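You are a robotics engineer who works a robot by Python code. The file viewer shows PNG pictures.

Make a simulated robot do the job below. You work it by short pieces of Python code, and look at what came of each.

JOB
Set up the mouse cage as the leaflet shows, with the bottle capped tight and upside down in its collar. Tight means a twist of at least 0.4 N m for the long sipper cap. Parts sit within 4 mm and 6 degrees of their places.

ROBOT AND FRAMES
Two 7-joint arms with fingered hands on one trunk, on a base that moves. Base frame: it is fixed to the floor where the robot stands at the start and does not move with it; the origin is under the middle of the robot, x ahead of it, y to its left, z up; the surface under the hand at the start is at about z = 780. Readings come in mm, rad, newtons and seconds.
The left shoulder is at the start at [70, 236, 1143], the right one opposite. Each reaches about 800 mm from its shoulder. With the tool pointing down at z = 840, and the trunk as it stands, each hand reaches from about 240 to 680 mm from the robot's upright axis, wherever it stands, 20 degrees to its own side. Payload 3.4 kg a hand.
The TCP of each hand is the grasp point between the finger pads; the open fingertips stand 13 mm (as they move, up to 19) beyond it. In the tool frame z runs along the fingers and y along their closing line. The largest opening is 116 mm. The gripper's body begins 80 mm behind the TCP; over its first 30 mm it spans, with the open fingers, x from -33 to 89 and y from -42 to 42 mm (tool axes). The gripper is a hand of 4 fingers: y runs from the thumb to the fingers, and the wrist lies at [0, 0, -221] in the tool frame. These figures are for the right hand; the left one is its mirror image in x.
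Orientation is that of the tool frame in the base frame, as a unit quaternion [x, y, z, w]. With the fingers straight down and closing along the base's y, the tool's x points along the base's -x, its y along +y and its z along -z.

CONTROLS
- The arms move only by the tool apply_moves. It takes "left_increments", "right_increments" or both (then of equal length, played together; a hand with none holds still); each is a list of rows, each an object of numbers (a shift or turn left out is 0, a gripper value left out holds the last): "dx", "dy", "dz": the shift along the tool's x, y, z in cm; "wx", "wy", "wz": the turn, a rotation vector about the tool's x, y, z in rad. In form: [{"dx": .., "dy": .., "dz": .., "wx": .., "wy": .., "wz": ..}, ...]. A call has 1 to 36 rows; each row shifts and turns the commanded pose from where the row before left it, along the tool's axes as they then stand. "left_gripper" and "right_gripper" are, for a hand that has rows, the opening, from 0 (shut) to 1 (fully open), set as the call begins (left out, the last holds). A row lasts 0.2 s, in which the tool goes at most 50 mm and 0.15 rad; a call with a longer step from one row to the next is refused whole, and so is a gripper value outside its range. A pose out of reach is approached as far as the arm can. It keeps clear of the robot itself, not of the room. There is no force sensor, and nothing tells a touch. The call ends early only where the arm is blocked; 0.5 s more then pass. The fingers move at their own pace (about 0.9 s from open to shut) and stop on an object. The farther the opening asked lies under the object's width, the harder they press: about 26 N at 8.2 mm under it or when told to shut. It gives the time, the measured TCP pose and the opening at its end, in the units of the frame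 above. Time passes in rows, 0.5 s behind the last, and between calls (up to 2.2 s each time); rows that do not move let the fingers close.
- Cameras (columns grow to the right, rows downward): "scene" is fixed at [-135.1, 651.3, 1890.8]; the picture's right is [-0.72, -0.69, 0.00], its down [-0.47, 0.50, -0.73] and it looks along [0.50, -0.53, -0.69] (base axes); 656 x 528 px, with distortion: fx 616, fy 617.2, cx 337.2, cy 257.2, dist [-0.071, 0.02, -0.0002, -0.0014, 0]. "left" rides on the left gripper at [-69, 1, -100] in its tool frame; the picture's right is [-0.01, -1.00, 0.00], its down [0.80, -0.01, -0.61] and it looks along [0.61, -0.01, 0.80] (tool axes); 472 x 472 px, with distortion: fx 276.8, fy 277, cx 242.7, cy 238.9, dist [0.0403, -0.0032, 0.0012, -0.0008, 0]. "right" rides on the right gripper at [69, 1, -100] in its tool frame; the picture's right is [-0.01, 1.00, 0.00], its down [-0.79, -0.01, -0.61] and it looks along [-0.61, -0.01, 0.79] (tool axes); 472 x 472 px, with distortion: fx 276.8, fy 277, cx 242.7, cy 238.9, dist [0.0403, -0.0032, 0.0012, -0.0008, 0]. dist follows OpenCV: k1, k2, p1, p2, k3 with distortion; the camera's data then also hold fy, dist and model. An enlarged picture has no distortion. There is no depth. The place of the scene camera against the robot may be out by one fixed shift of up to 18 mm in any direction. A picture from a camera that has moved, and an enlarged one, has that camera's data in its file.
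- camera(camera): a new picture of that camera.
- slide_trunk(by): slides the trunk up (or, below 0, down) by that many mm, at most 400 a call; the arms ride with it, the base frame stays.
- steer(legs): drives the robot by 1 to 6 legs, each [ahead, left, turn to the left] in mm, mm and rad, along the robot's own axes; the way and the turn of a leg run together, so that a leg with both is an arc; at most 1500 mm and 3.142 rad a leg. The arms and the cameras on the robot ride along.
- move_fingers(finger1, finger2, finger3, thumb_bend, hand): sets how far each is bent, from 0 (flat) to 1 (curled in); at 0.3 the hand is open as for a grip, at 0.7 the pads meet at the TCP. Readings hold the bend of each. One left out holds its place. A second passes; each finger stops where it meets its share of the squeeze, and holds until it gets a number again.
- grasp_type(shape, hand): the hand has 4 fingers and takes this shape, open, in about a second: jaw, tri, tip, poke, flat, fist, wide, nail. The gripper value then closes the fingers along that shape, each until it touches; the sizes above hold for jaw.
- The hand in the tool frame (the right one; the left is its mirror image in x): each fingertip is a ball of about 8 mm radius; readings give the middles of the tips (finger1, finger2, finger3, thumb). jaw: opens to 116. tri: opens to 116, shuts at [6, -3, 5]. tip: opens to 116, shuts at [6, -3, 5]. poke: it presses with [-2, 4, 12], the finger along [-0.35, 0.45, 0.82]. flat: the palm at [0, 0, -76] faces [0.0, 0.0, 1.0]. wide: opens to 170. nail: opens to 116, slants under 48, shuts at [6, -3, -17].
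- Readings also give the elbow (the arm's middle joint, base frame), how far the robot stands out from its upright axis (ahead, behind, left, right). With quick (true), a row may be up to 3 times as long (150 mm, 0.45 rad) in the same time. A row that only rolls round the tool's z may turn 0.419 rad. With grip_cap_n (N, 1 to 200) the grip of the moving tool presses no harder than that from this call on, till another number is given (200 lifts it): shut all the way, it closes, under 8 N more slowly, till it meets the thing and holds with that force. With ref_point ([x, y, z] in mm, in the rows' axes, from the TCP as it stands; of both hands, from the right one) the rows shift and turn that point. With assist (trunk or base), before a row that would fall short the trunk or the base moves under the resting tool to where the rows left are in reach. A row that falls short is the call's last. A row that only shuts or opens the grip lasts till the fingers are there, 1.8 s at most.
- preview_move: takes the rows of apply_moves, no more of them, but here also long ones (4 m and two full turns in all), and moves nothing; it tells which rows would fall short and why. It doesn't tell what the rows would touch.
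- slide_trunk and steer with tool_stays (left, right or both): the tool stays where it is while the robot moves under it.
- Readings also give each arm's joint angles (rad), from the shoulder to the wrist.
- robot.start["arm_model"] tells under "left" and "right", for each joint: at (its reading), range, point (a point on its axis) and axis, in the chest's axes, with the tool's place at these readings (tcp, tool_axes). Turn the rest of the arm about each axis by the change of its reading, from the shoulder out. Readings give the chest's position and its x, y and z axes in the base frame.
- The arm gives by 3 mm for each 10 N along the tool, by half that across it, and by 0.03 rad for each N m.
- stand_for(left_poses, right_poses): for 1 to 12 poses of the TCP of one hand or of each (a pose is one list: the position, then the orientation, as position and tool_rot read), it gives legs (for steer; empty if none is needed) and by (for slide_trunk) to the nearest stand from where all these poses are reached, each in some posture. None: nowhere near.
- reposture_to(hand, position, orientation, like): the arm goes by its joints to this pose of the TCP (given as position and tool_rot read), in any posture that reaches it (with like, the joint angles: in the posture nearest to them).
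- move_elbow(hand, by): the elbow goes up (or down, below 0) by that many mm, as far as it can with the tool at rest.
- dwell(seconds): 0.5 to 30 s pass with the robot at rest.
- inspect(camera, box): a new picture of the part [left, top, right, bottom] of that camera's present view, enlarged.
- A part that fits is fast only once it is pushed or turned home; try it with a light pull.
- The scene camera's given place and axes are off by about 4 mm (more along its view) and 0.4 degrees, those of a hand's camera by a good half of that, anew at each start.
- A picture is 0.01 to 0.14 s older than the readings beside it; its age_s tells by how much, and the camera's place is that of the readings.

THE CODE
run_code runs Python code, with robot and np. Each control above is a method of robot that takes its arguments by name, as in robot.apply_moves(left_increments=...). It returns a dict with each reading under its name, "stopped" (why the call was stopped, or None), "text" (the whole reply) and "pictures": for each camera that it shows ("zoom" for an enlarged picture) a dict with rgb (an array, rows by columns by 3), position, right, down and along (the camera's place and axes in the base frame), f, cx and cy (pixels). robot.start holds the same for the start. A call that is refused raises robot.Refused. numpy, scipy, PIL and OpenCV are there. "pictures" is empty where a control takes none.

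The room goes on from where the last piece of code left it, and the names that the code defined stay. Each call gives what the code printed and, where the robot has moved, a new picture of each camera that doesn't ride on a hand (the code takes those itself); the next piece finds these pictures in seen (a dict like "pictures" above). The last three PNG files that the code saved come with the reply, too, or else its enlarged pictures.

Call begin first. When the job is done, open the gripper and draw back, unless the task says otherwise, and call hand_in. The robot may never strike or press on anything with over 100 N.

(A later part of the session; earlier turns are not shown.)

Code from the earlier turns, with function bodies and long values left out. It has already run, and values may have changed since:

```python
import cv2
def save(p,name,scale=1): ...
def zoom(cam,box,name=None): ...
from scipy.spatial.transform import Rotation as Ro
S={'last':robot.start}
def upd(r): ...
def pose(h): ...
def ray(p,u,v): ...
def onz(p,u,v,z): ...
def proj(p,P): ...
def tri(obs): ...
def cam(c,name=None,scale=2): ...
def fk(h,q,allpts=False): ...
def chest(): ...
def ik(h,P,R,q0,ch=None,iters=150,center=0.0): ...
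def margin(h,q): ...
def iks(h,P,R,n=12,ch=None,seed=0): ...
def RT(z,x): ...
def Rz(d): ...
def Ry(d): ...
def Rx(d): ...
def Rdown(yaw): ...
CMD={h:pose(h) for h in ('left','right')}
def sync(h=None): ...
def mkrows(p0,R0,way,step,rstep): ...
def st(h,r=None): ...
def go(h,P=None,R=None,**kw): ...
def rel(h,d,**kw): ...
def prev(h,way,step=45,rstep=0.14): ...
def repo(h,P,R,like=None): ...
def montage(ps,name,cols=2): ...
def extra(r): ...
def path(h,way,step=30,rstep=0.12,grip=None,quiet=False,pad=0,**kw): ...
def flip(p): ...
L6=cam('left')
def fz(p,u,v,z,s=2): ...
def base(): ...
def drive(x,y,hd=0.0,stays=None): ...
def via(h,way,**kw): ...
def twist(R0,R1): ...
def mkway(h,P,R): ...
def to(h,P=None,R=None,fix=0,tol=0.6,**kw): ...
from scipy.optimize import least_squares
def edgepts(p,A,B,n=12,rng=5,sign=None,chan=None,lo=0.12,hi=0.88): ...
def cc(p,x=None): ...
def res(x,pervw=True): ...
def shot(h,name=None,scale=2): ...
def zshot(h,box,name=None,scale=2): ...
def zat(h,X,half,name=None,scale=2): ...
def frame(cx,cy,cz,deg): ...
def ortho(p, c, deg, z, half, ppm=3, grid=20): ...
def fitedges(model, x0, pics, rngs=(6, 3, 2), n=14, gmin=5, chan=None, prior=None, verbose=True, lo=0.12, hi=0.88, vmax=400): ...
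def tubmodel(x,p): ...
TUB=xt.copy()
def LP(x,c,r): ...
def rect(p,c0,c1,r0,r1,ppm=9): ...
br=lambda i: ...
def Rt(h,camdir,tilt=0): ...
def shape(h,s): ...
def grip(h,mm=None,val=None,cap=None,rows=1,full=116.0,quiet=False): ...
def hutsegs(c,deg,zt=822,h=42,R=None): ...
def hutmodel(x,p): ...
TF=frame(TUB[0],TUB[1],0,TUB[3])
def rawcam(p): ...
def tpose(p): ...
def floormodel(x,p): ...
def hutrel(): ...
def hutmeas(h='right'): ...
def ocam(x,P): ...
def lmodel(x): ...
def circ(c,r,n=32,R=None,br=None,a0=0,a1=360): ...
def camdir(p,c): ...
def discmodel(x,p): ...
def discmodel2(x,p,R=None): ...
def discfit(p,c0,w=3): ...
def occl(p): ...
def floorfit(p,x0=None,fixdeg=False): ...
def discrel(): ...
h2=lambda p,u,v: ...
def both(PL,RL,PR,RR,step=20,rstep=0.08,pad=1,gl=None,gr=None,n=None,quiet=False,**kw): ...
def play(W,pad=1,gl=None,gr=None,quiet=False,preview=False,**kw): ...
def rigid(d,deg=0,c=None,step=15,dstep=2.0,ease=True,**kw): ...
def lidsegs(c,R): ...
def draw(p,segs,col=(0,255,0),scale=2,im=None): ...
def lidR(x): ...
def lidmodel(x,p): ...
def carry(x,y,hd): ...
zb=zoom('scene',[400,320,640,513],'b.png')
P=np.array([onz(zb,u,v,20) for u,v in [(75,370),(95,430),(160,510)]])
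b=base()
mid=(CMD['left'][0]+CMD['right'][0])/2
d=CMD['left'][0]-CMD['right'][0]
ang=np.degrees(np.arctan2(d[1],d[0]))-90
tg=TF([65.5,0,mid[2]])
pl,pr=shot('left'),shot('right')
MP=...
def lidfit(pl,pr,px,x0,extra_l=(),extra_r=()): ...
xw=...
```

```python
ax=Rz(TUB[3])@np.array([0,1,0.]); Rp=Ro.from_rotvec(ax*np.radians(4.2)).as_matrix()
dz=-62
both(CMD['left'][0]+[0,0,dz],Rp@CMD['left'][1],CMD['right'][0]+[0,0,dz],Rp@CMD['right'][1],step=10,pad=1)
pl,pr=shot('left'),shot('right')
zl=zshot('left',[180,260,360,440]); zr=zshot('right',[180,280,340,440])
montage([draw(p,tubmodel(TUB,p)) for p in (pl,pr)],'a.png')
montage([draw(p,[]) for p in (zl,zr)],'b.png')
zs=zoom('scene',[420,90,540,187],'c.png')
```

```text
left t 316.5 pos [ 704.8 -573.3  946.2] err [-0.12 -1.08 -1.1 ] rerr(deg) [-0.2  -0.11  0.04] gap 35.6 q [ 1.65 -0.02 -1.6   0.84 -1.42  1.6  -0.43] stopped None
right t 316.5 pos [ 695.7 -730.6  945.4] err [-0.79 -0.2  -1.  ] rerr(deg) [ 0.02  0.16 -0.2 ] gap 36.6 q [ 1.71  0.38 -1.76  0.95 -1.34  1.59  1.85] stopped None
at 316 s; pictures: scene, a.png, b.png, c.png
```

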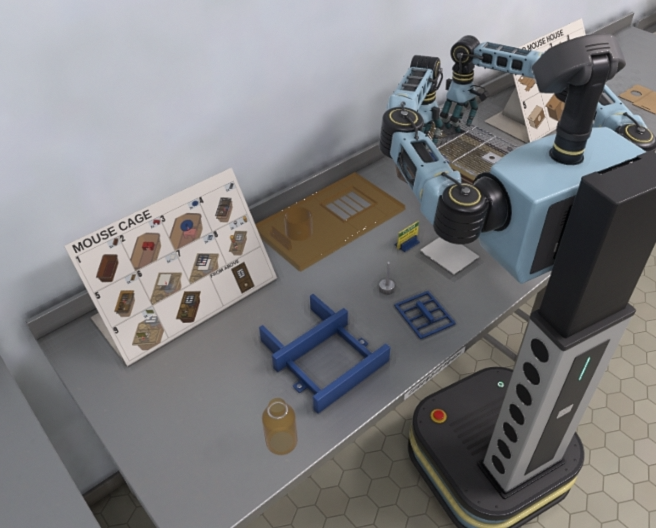

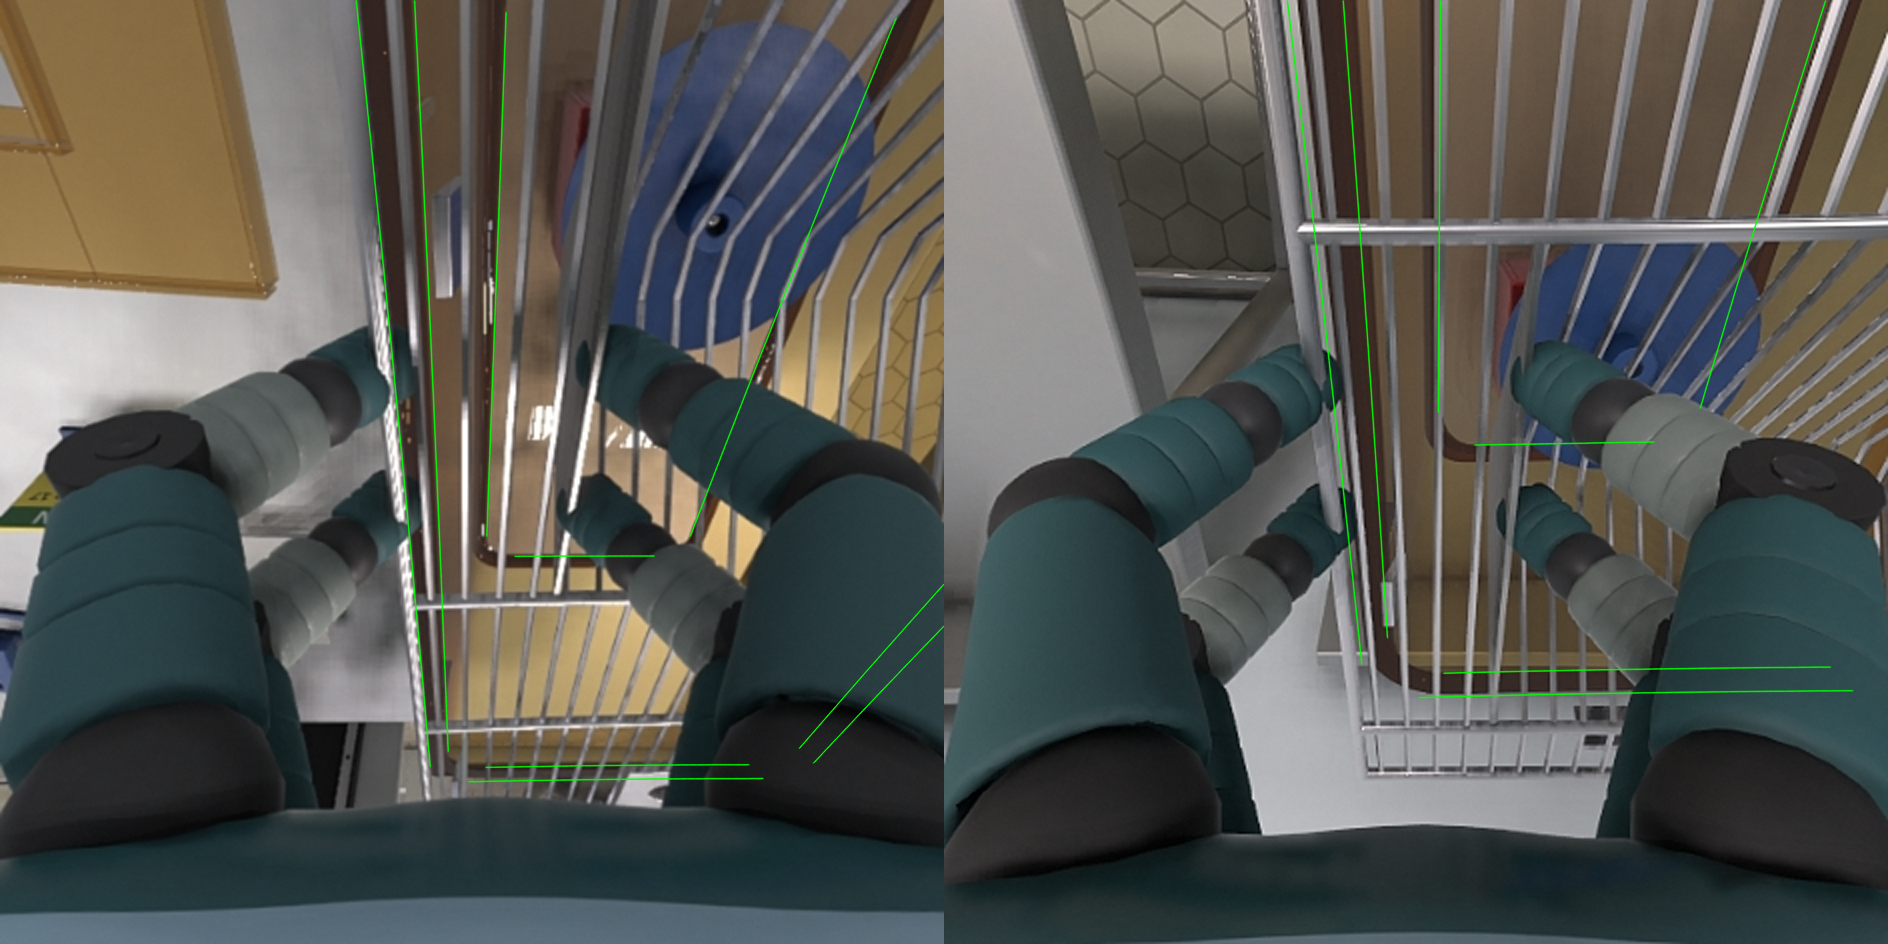

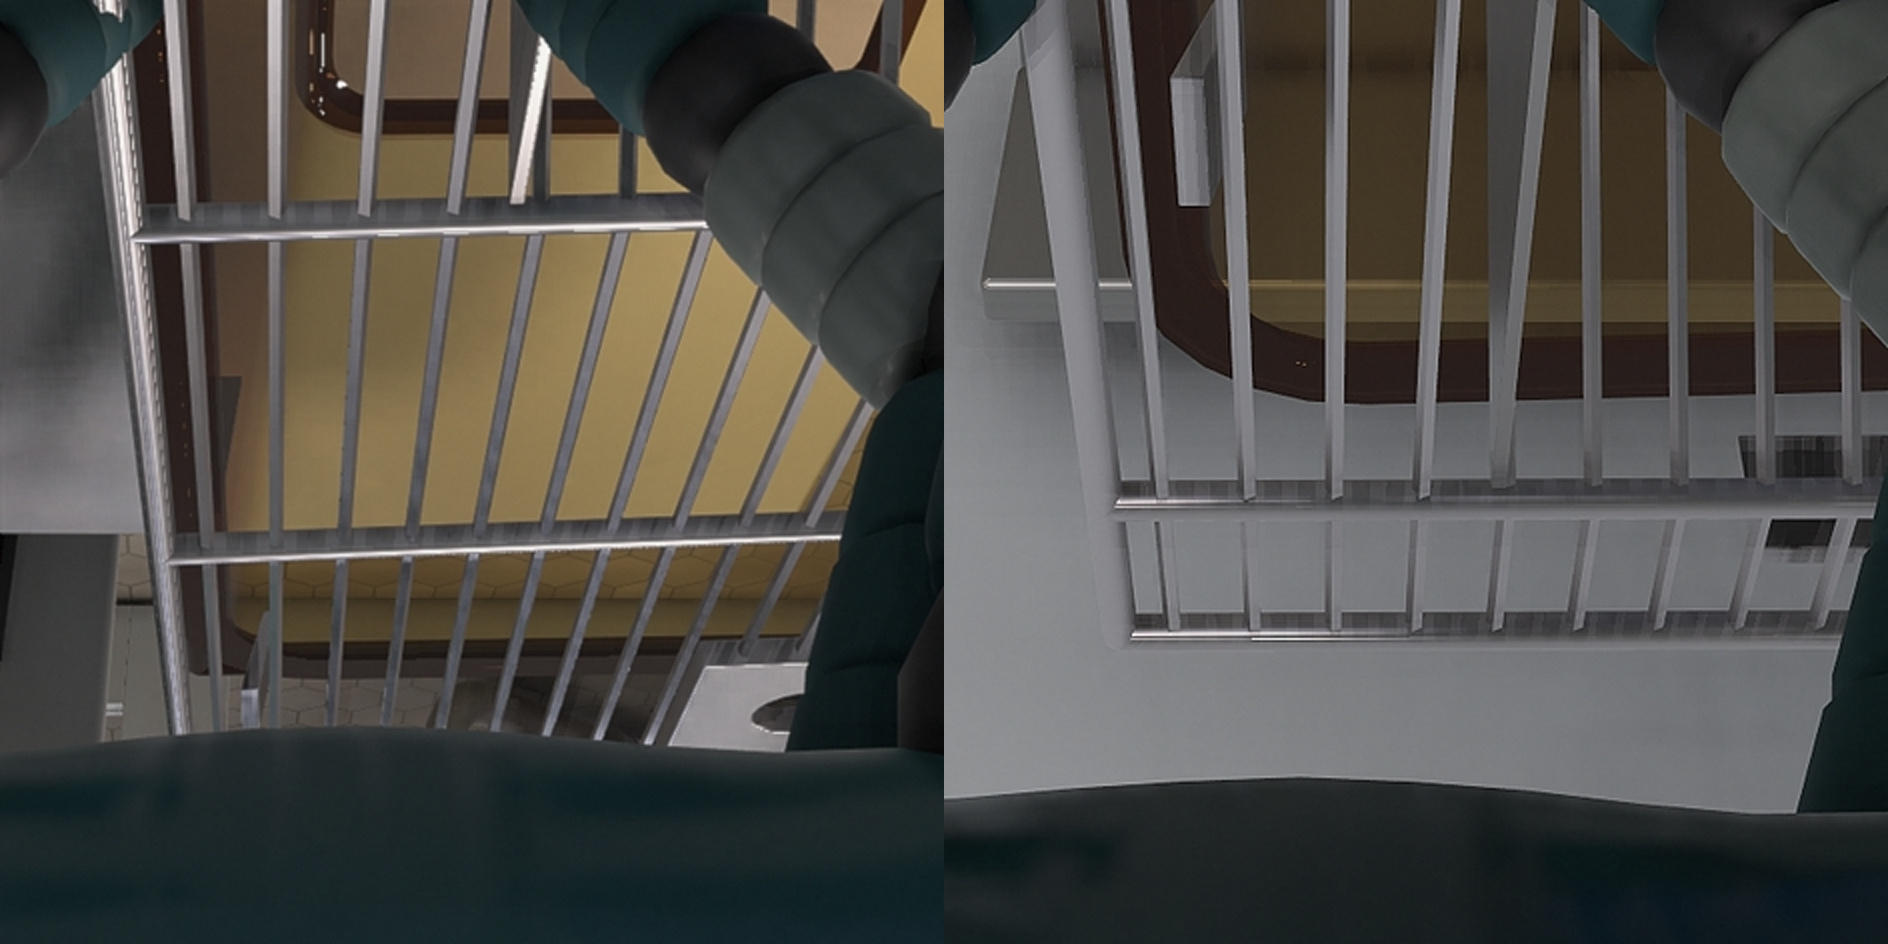

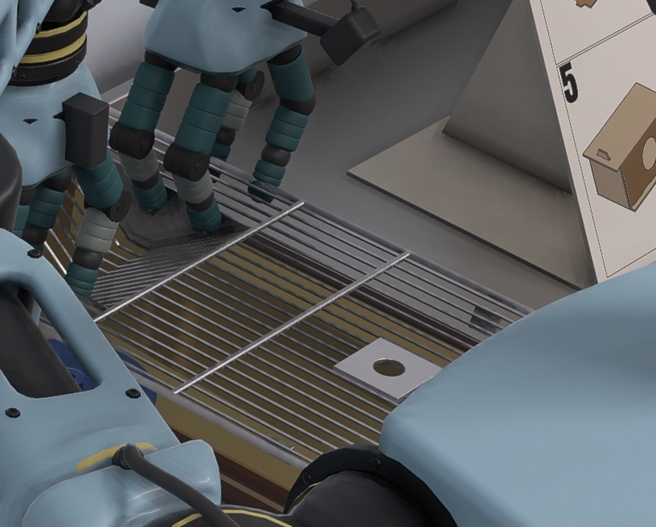

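```python
def linefit(ob,x0,prior=None):
    def rs(x):
        R=lidR(x); r=[]
        for p,(a,b),uv in ob:
            A,B=x[:3]+R@np.array(a,float),x[:3]+R@np.array(b,float); o,d=ray(p,uv[0]/2-0.25,uv[1]/2-0.25); N=np.cross(A-o,B-o); r.append(277*N@d/np.linalg.norm(N))
        return np.r_[r,prior(x)] if prior else np.array(r)
    s=least_squares(rs,x0); print('fit',s.x,'maxres',np.abs(s.fun).max().round(2),'in tub',(s.x[:3]-[TUB[0],TUB[1],TUB[2]])@Rz(TUB[3])); return s.x
wy=lambda y:((0,y,0),(100,y,0)); bx=lambda x:((x,0,0),(x,50,0))
obL=[(zl,wy(94.5-9*k),(u,243-k*1.5)) for k,u in enumerate([190,276,362,449,536,620,705])]+[(zl,wy(94.5-9*k),(u,566-k*2.5)) for k,u in enumerate([208,275,340,405,471,536,602,667,733,798])]
obL+=[(zl,bx(19),(200,224)),(zl,bx(19),(700,213)),(zl,bx(-52.4),(200,549)),(zl,bx(-52.4),(830,528)),(pl,wy(99.5),(348,2))]
obR=[(zr,wy(-94.5+9*k),(u-944,628)) for k,u in enumerate([1174,1254,1335,1415,1496,1577,1657,1739,1820])]+[(zr,wy(-94.5+9*k),(u-944,495)) for k,u in enumerate([1162,1249,1337,1424])]
obR+=[(zr,bx(161),(220,502)),(zr,bx(161),(900,497)),(zr,bx(184.5),(220,631)),(zr,bx(184.5),(880,630)),(pr,bx(19),(380,233)),(pr,bx(19),(930,227)),(pr,wy(-99.5),(1266-944,2))]
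obR+=[(pr,wy(-94.5+9*k),(u-944,218)) for k,u in enumerate([1327,1384,1440,1496,1552,1607,1662,1717,1773,1829])]
x0=np.array([*TF([0,0,946]),-3,0,0])
xL=linefit(obL,x0,lambda x:[x[4]*1]); xR=linefit(obR,x0,lambda x:[x[4]*1]); xw=linefit(obL+obR,x0)
def rimmodel(x,p):
    t=TUB.copy(); t[:4]=x; return [e for i,e in enumerate(tubmodel(t,p)) if i%3!=2]
print('tub R far outer',(onz(zr,(1500-944)/2,403/2,TUB[2])-[TUB[0],TUB[1],0])@Rz(TUB[3]),'inner',(onz(zr,(1540-944)/2,339/2,TUB[2]-3.5)-[TUB[0],TUB[1],0])@Rz(TUB[3]),'side inner',(onz(zr,(1211-944)/2,240/2,TUB[2]-3.5)-[TUB[0],TUB[1],0])@Rz(TUB[3]))
print('tub L near outer',(onz(zl,430/2,677/2,TUB[2])-[TUB[0],TUB[1],0])@Rz(TUB[3]),'inner',(onz(zl,430/2,641/2,TUB[2]-3.5)-[TUB[0],TUB[1],0])@Rz(TUB[3]),'side inner',(onz(zl,207/2,150/2,TUB[2]-3.5)-[TUB[0],TUB[1],0])@Rz(TUB[3]))
```

```text
fit [ 634.06 -649.54  947.87   -3.04    0.65   -0.56] maxres 0.65 in tub [-1.14 -1.78 32.39]
fit [ 635.16 -647.52  949.03   -2.94    0.95    0.75] maxres 1.3 in tub [-0.16  0.3  33.55]
fit [ 635.07 -648.14  949.12   -2.87    0.52    0.85] maxres 4.25 in tub [-0.21 -0.33 33.64]
tub R far outer [186.35 -53.55 915.48] inner [178.35 -48.47 911.98] side inner [158.25 -89.66 911.98]
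tub L near outer [-183.66   51.    915.48] inner [-174.41   51.37  911.98] side inner [-15.89  92.9  911.98]
at 316 s; pictures: none, as the robot has not moved
```

```python
rigid([0.6,0.8,-21],-0.1,step=5,pad=1)
pl,pr=shot('left'),shot('right')
zl=zshot('left',[180,260,360,440]); zr=zshot('right',[180,260,340,420])
montage([draw(p,tubmodel(TUB,p)) for p in (pl,pr)],'a.png')
montage([draw(p,[]) for p in (zl,zr)],'b.png')
zs=zoom('scene',[420,90,540,187],'c.png')
```

```text
left t 318.1 pos [ 705.6 -572.7  929.8] err [-0.05 -1.27  3.5 ] rerr(deg) [-0.31 -0.33  0.15] gap 35.7 q [ 1.62 -0.02 -1.62  0.85 -1.44  1.56 -0.43] stopped None
right t 318.1 pos [ 698.8 -730.   927.3] err [ 1.85 -0.41  1.9 ] rerr(deg) [-0.22 -0.29 -0.1 ] gap 36.6 q [ 1.68  0.38 -1.77  0.95 -1.35  1.55  1.86] stopped None
at 318 s; pictures: scene, a.png, b.png, c.png
```

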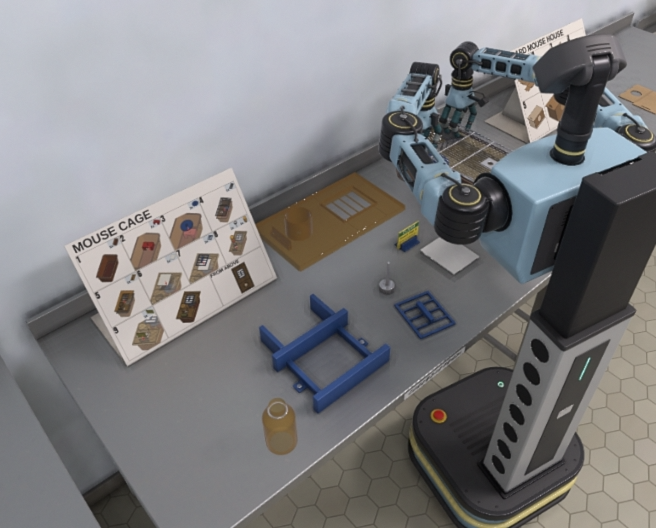

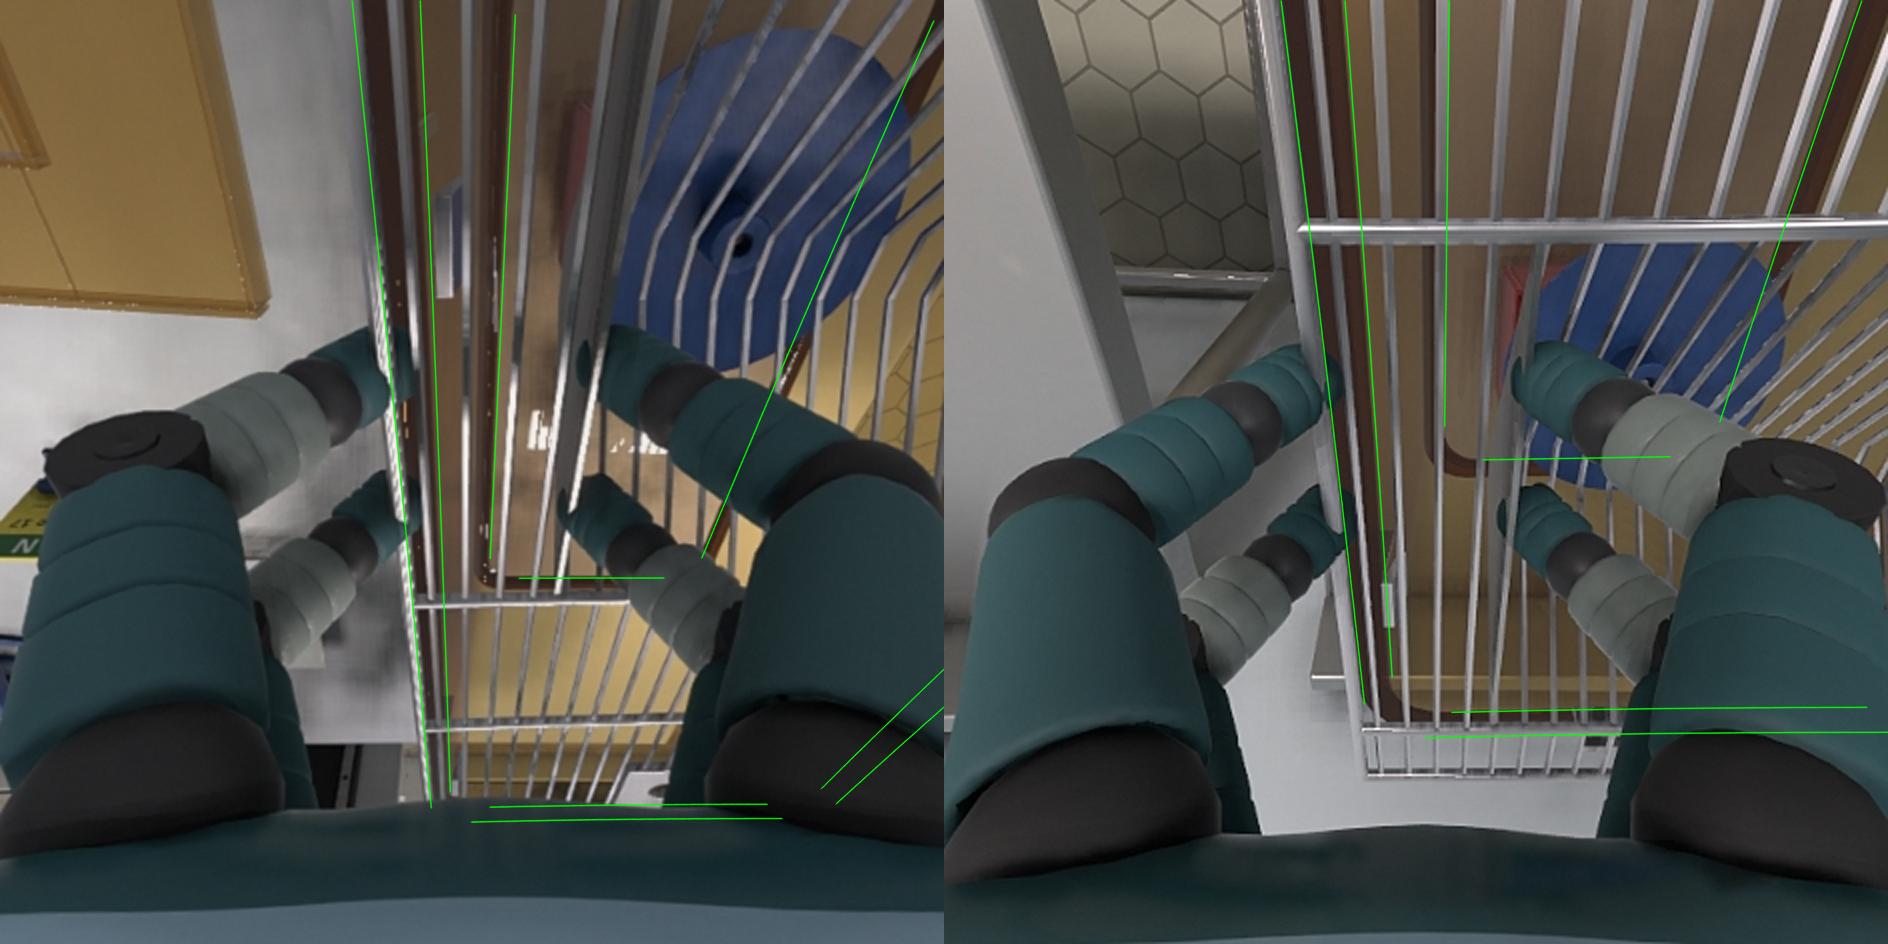

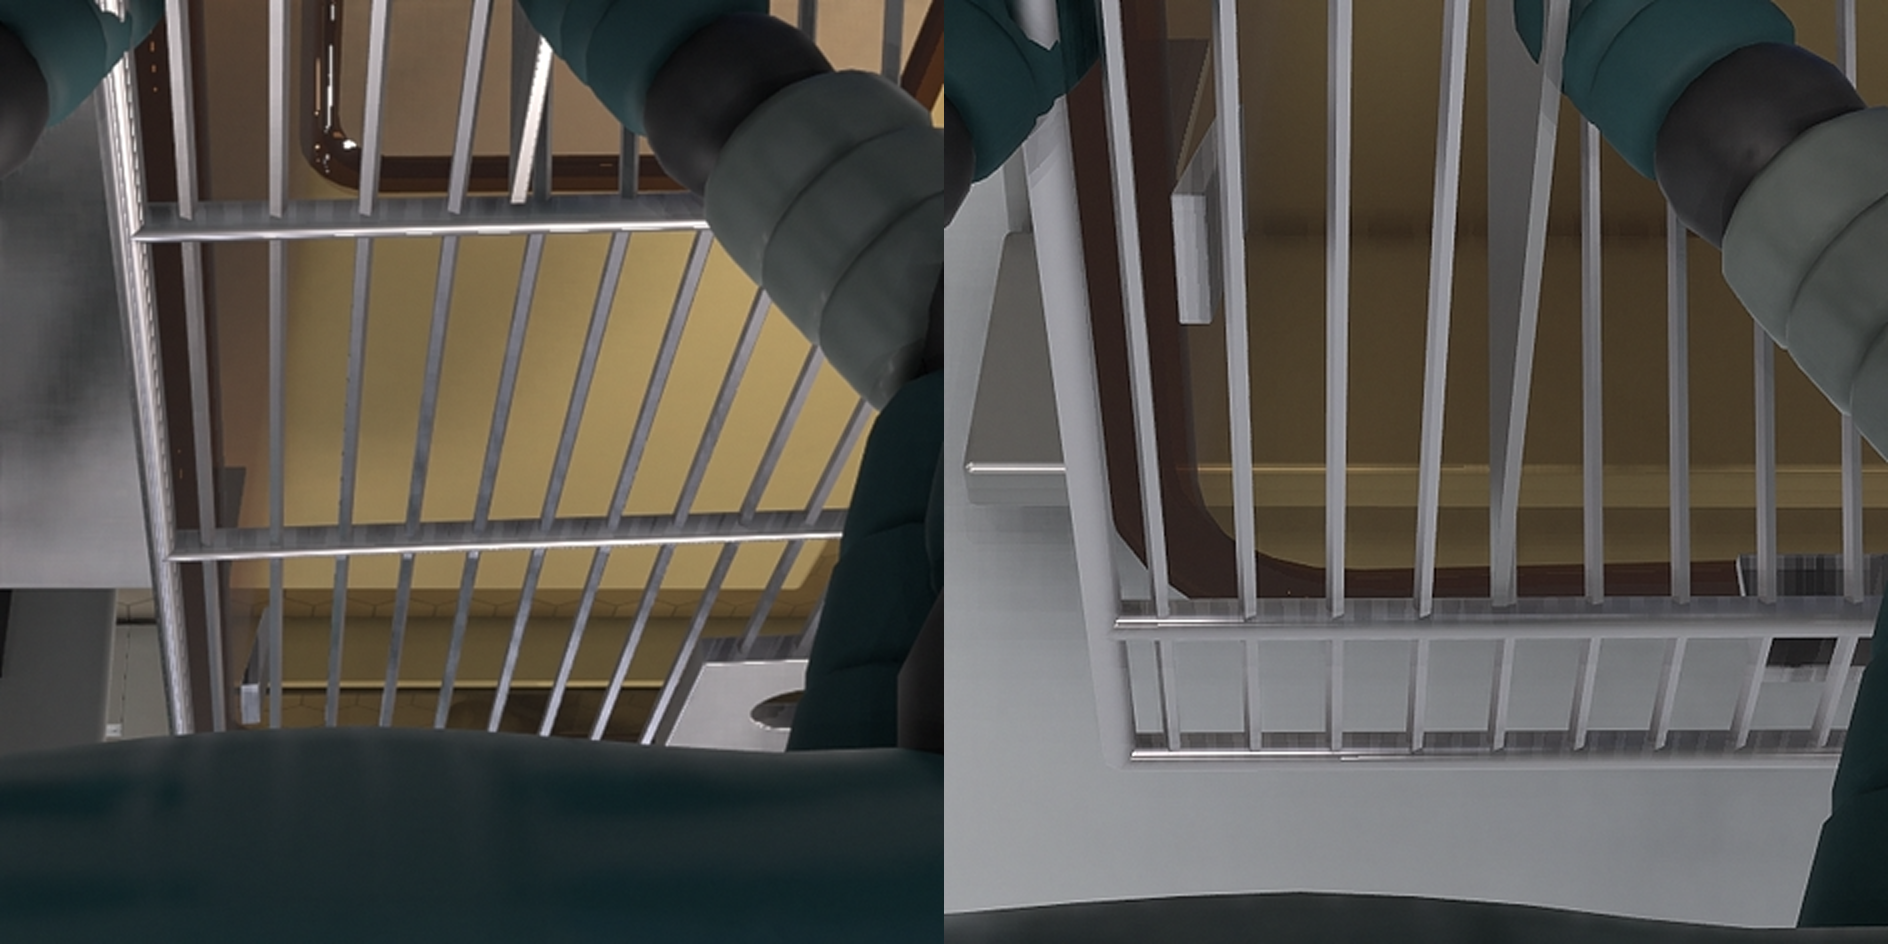

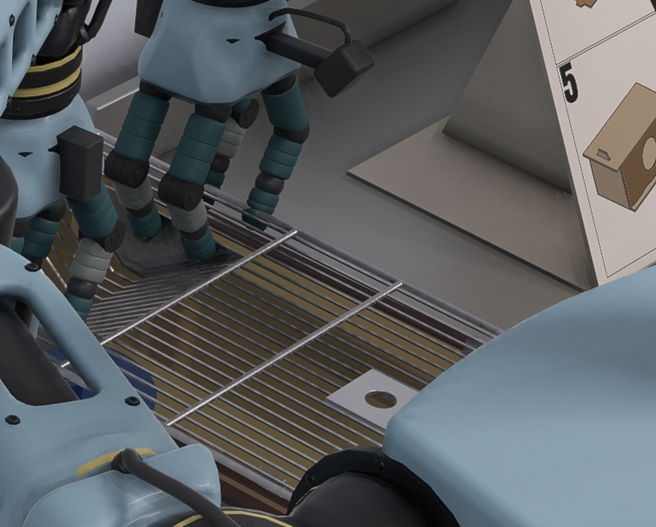

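```python
rigid([0,0,2],step=5,pad=0,quiet=True)
rigid([0,0,-1],step=5,pad=3,grip_cap_n=6,gl=0,gr=0)
for h in CMD: print(h,S['last'][h+'_fingertips'])
pl,pr=shot('left'),shot('right')
montage([draw(p,tubmodel(TUB,p)) for p in (pl,pr)],'a.png')
```

```text
left t 320.2 pos [ 705.1 -572.6  929.3] err [-0.55 -1.17  2.  ] rerr(deg) [ 0.71 -0.13 -0.12] gap 36.9 q [ 1.62 -0.04 -1.62  0.82 -1.44  1.58 -0.44] stopped None
right t 320.2 pos [ 696.2 -729.9  926.1] err [-0.75 -0.31 -0.3 ] rerr(deg) [-0.9   0.07 -0.07] gap 37.3 q [ 1.68  0.38 -1.77  0.95 -1.36  1.56  1.86] stopped None
left [[-19.7, 21.9, 3.5], [19.1, 23.5, 3.8], [18.9, -25.8, 3.9], [-18.5, -27.1, 3.9]]
right [[18.8, 25.8, 3.3], [-18.3, 25.1, 5.2], [-19.2, -24.8, 4.1], [19.0, -27.0, 4.7]]
at 320 s; pictures: scene, a.png
```

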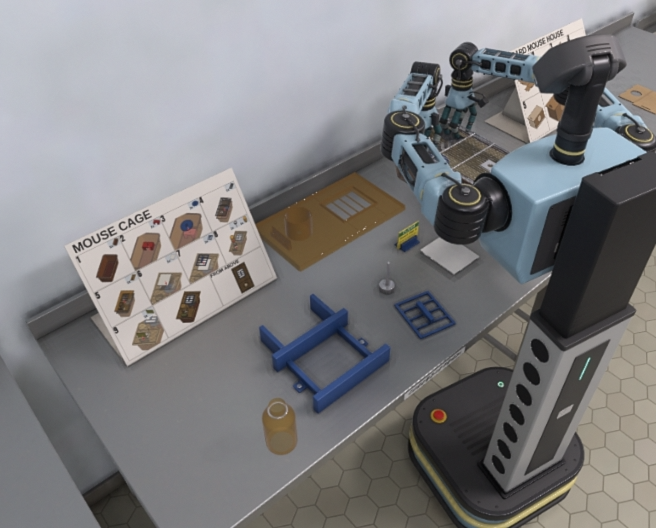

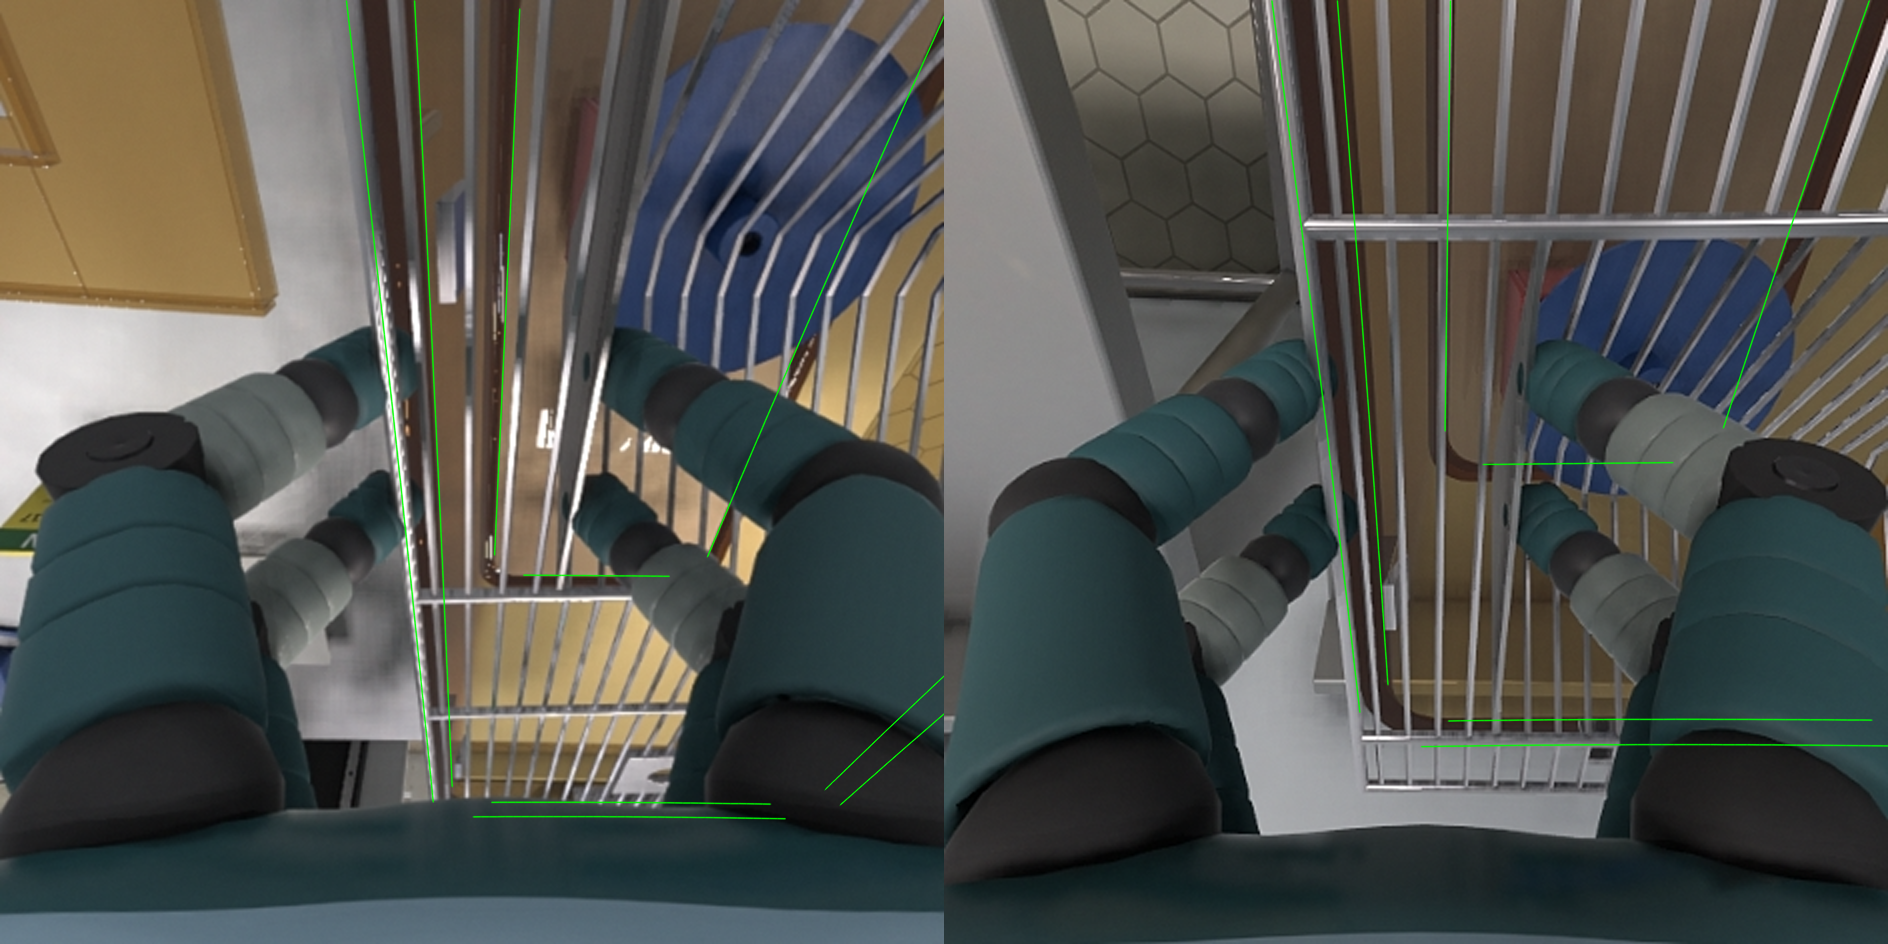

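```python
print(S['last']['left_bend'],S['last']['right_bend'])
r=upd(robot.move_fingers(finger1=0.52,finger2=0.52,hand='left')); print(r['left_fingertips'])
r=upd(robot.move_fingers(finger3=0.52,thumb_bend=0.52,hand='right')); print(r['right_fingertips'])
pl,pr=shot('left'),shot('right')
montage([draw(p,tubmodel(TUB,p)) for p in (pl,pr)],'a.png')
zs=zoom('scene',[420,90,540,187],'c.png')
```

```text
[0.61, 0.6, 0.58, 0.56] [0.58, 0.58, 0.58, 0.57]
[[-18.8, 27.0, 4.7], [18.6, 30.3, 5.6], [19.2, -27.9, 4.7], [-17.5, -27.9, 3.6]]
[[18.8, 25.8, 3.3], [-19.2, 26.8, 4.7], [-18.8, -32.3, 3.8], [18.9, -31.4, 3.6]]
at 322 s; pictures: scene, a.png, c.png
```

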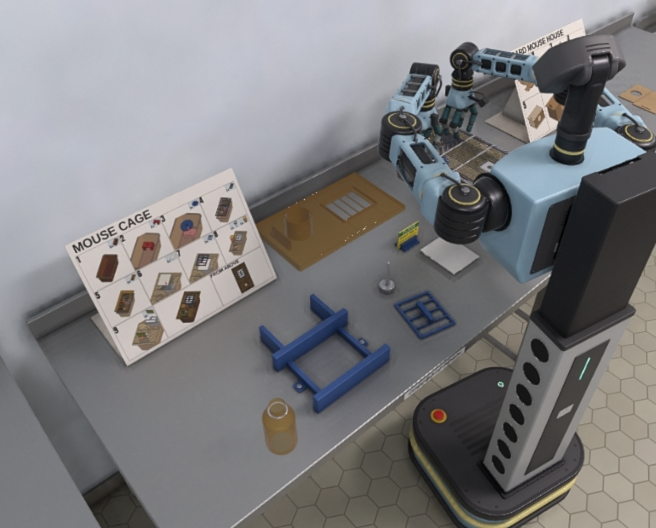

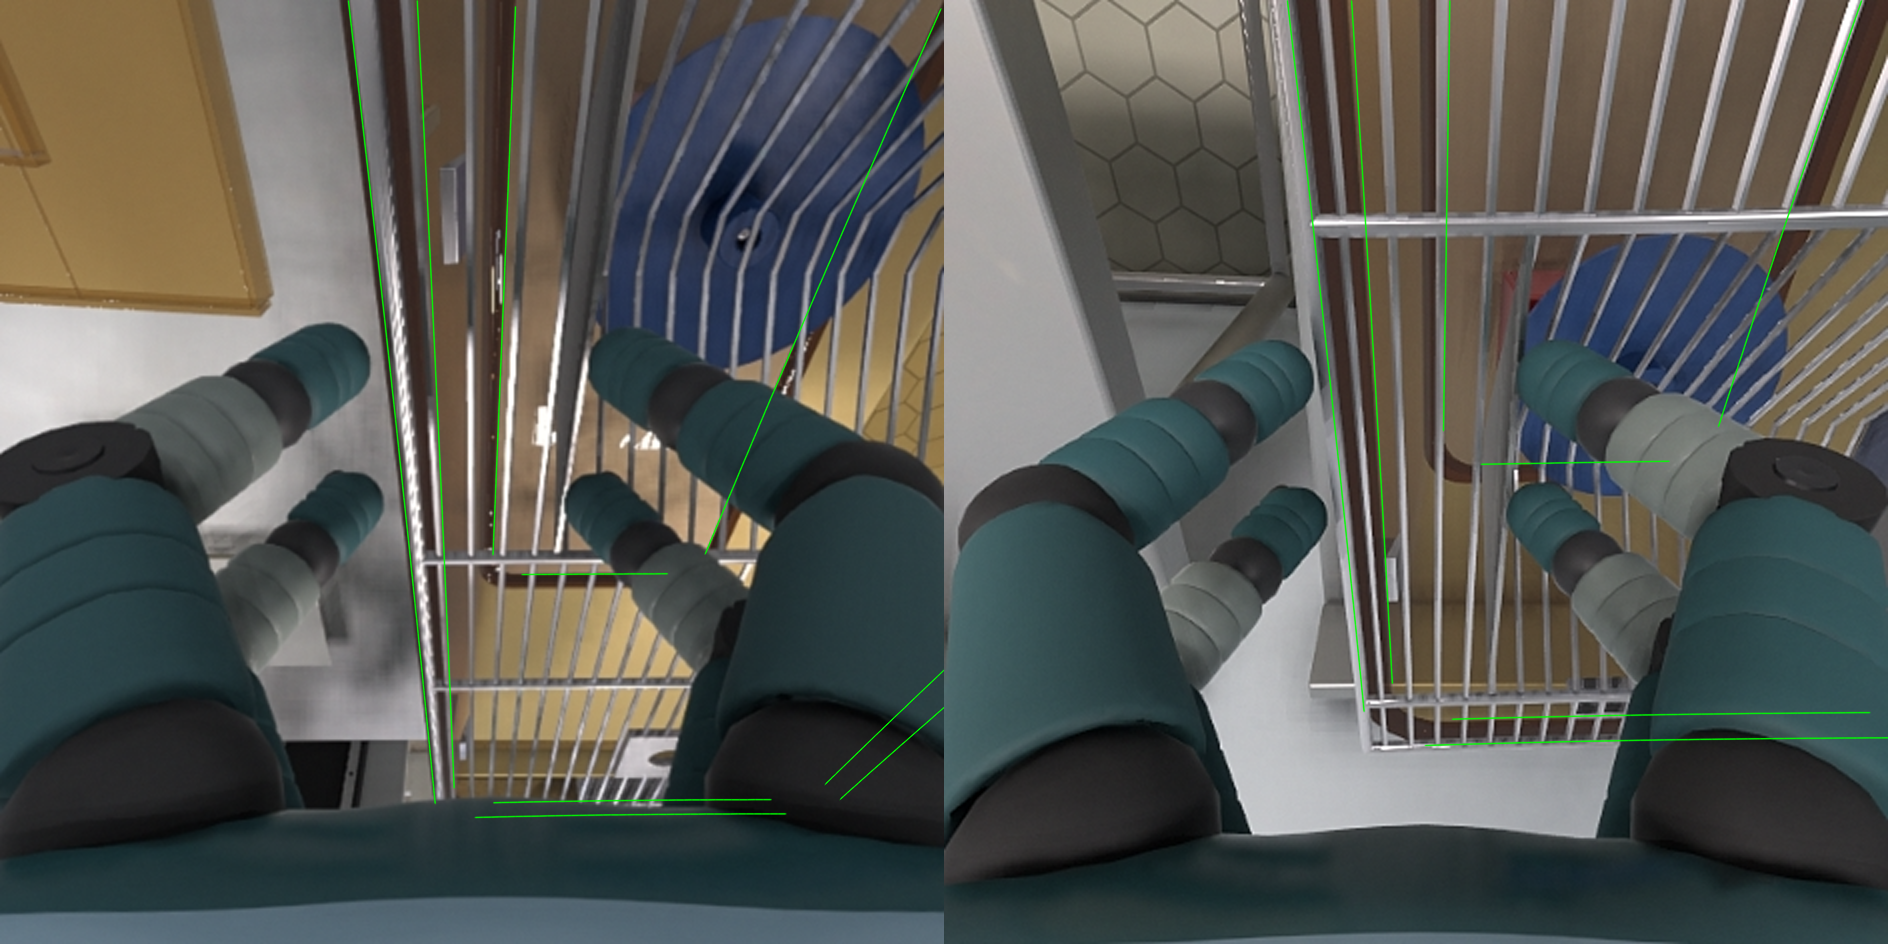

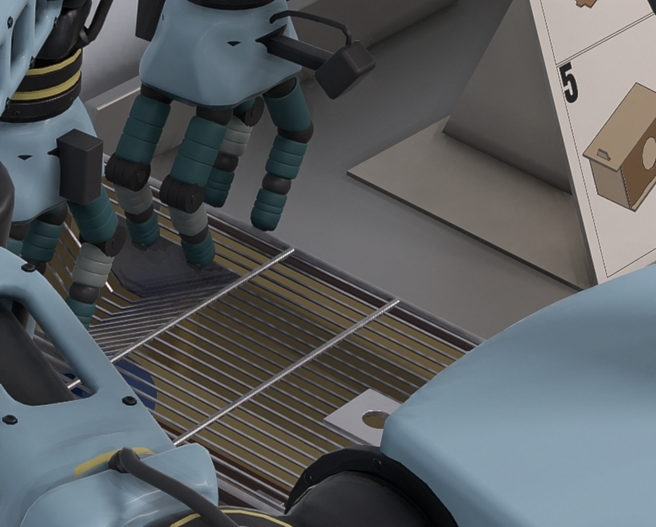

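```python
sync()
rigid([0,0,1],pad=2,gl=0.6,gr=0.6,grip_cap_n=200,quiet=True)
rigid([0,0,110],step=25,pad=1)
to('right',[560,-760,1060],Rt('right',200),step=40)
shape('left','wide')
to('left',[630,-450,1000],Rt('left',87,-20),step=40,rstep=0.14)
to('left',[630,-440,925],Rt('left',87,-45),step=30,pad=2)
V2=shot('left'); z1=zat('left',TF([-130,100,915]),80); z2=zat('left',TF([130,100,915]),80)
save(flip(V2).copy(),'a.png',2); montage([cv2.resize(flip(z),None,fx=2,fy=2,interpolation=cv2.INTER_CUBIC) for z in (z2,z1)],'b.png')
```

```text
left t 326.3 pos [ 707.7 -570.7 1038.7] err [ 2.7 -0.4 -0.8] rerr(deg) [0. 0. 0.] gap 69.3 q [ 1.8  -0.1  -1.54  0.67 -1.37  1.77 -0.5 ] stopped None
right t 326.3 pos [ 695.8 -730.2 1035.1] err [-1.   1.1 -1.4] rerr(deg) [ 0.11 -0.23 -0.12] gap 67.8 q [ 1.84  0.32 -1.71  0.82 -1.3   1.77  1.81] stopped None
right t 327.6 pos [ 559.6 -758.7 1059.9] err [-0.4  1.3 -0.1] rerr(deg) [-0.48 -0.55  0.15] gap 67.9 q [ 1.98  0.92 -1.66  1.71 -1.3   1.77  1.71] stopped None
left t 331.8 pos [ 628.4 -450.9 1000.6] err [-1.6 -0.9  0.6] rerr(deg) [-0.36  0.01  0.2 ] gap 170.0 q [ 1.75  0.81 -1.55  1.97 -1.35  1.31  1.44] stopped None
left t 333.1 pos [ 628.6 -439.7  924. ] err [-1.4  0.3 -1. ] rerr(deg) [ 0.08  0.14 -0.04] gap 170.0 q [ 1.4   1.13 -1.57  2.13 -1.4   0.74  1.11] stopped None
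at 333 s; pictures: scene, a.png, b.png
```

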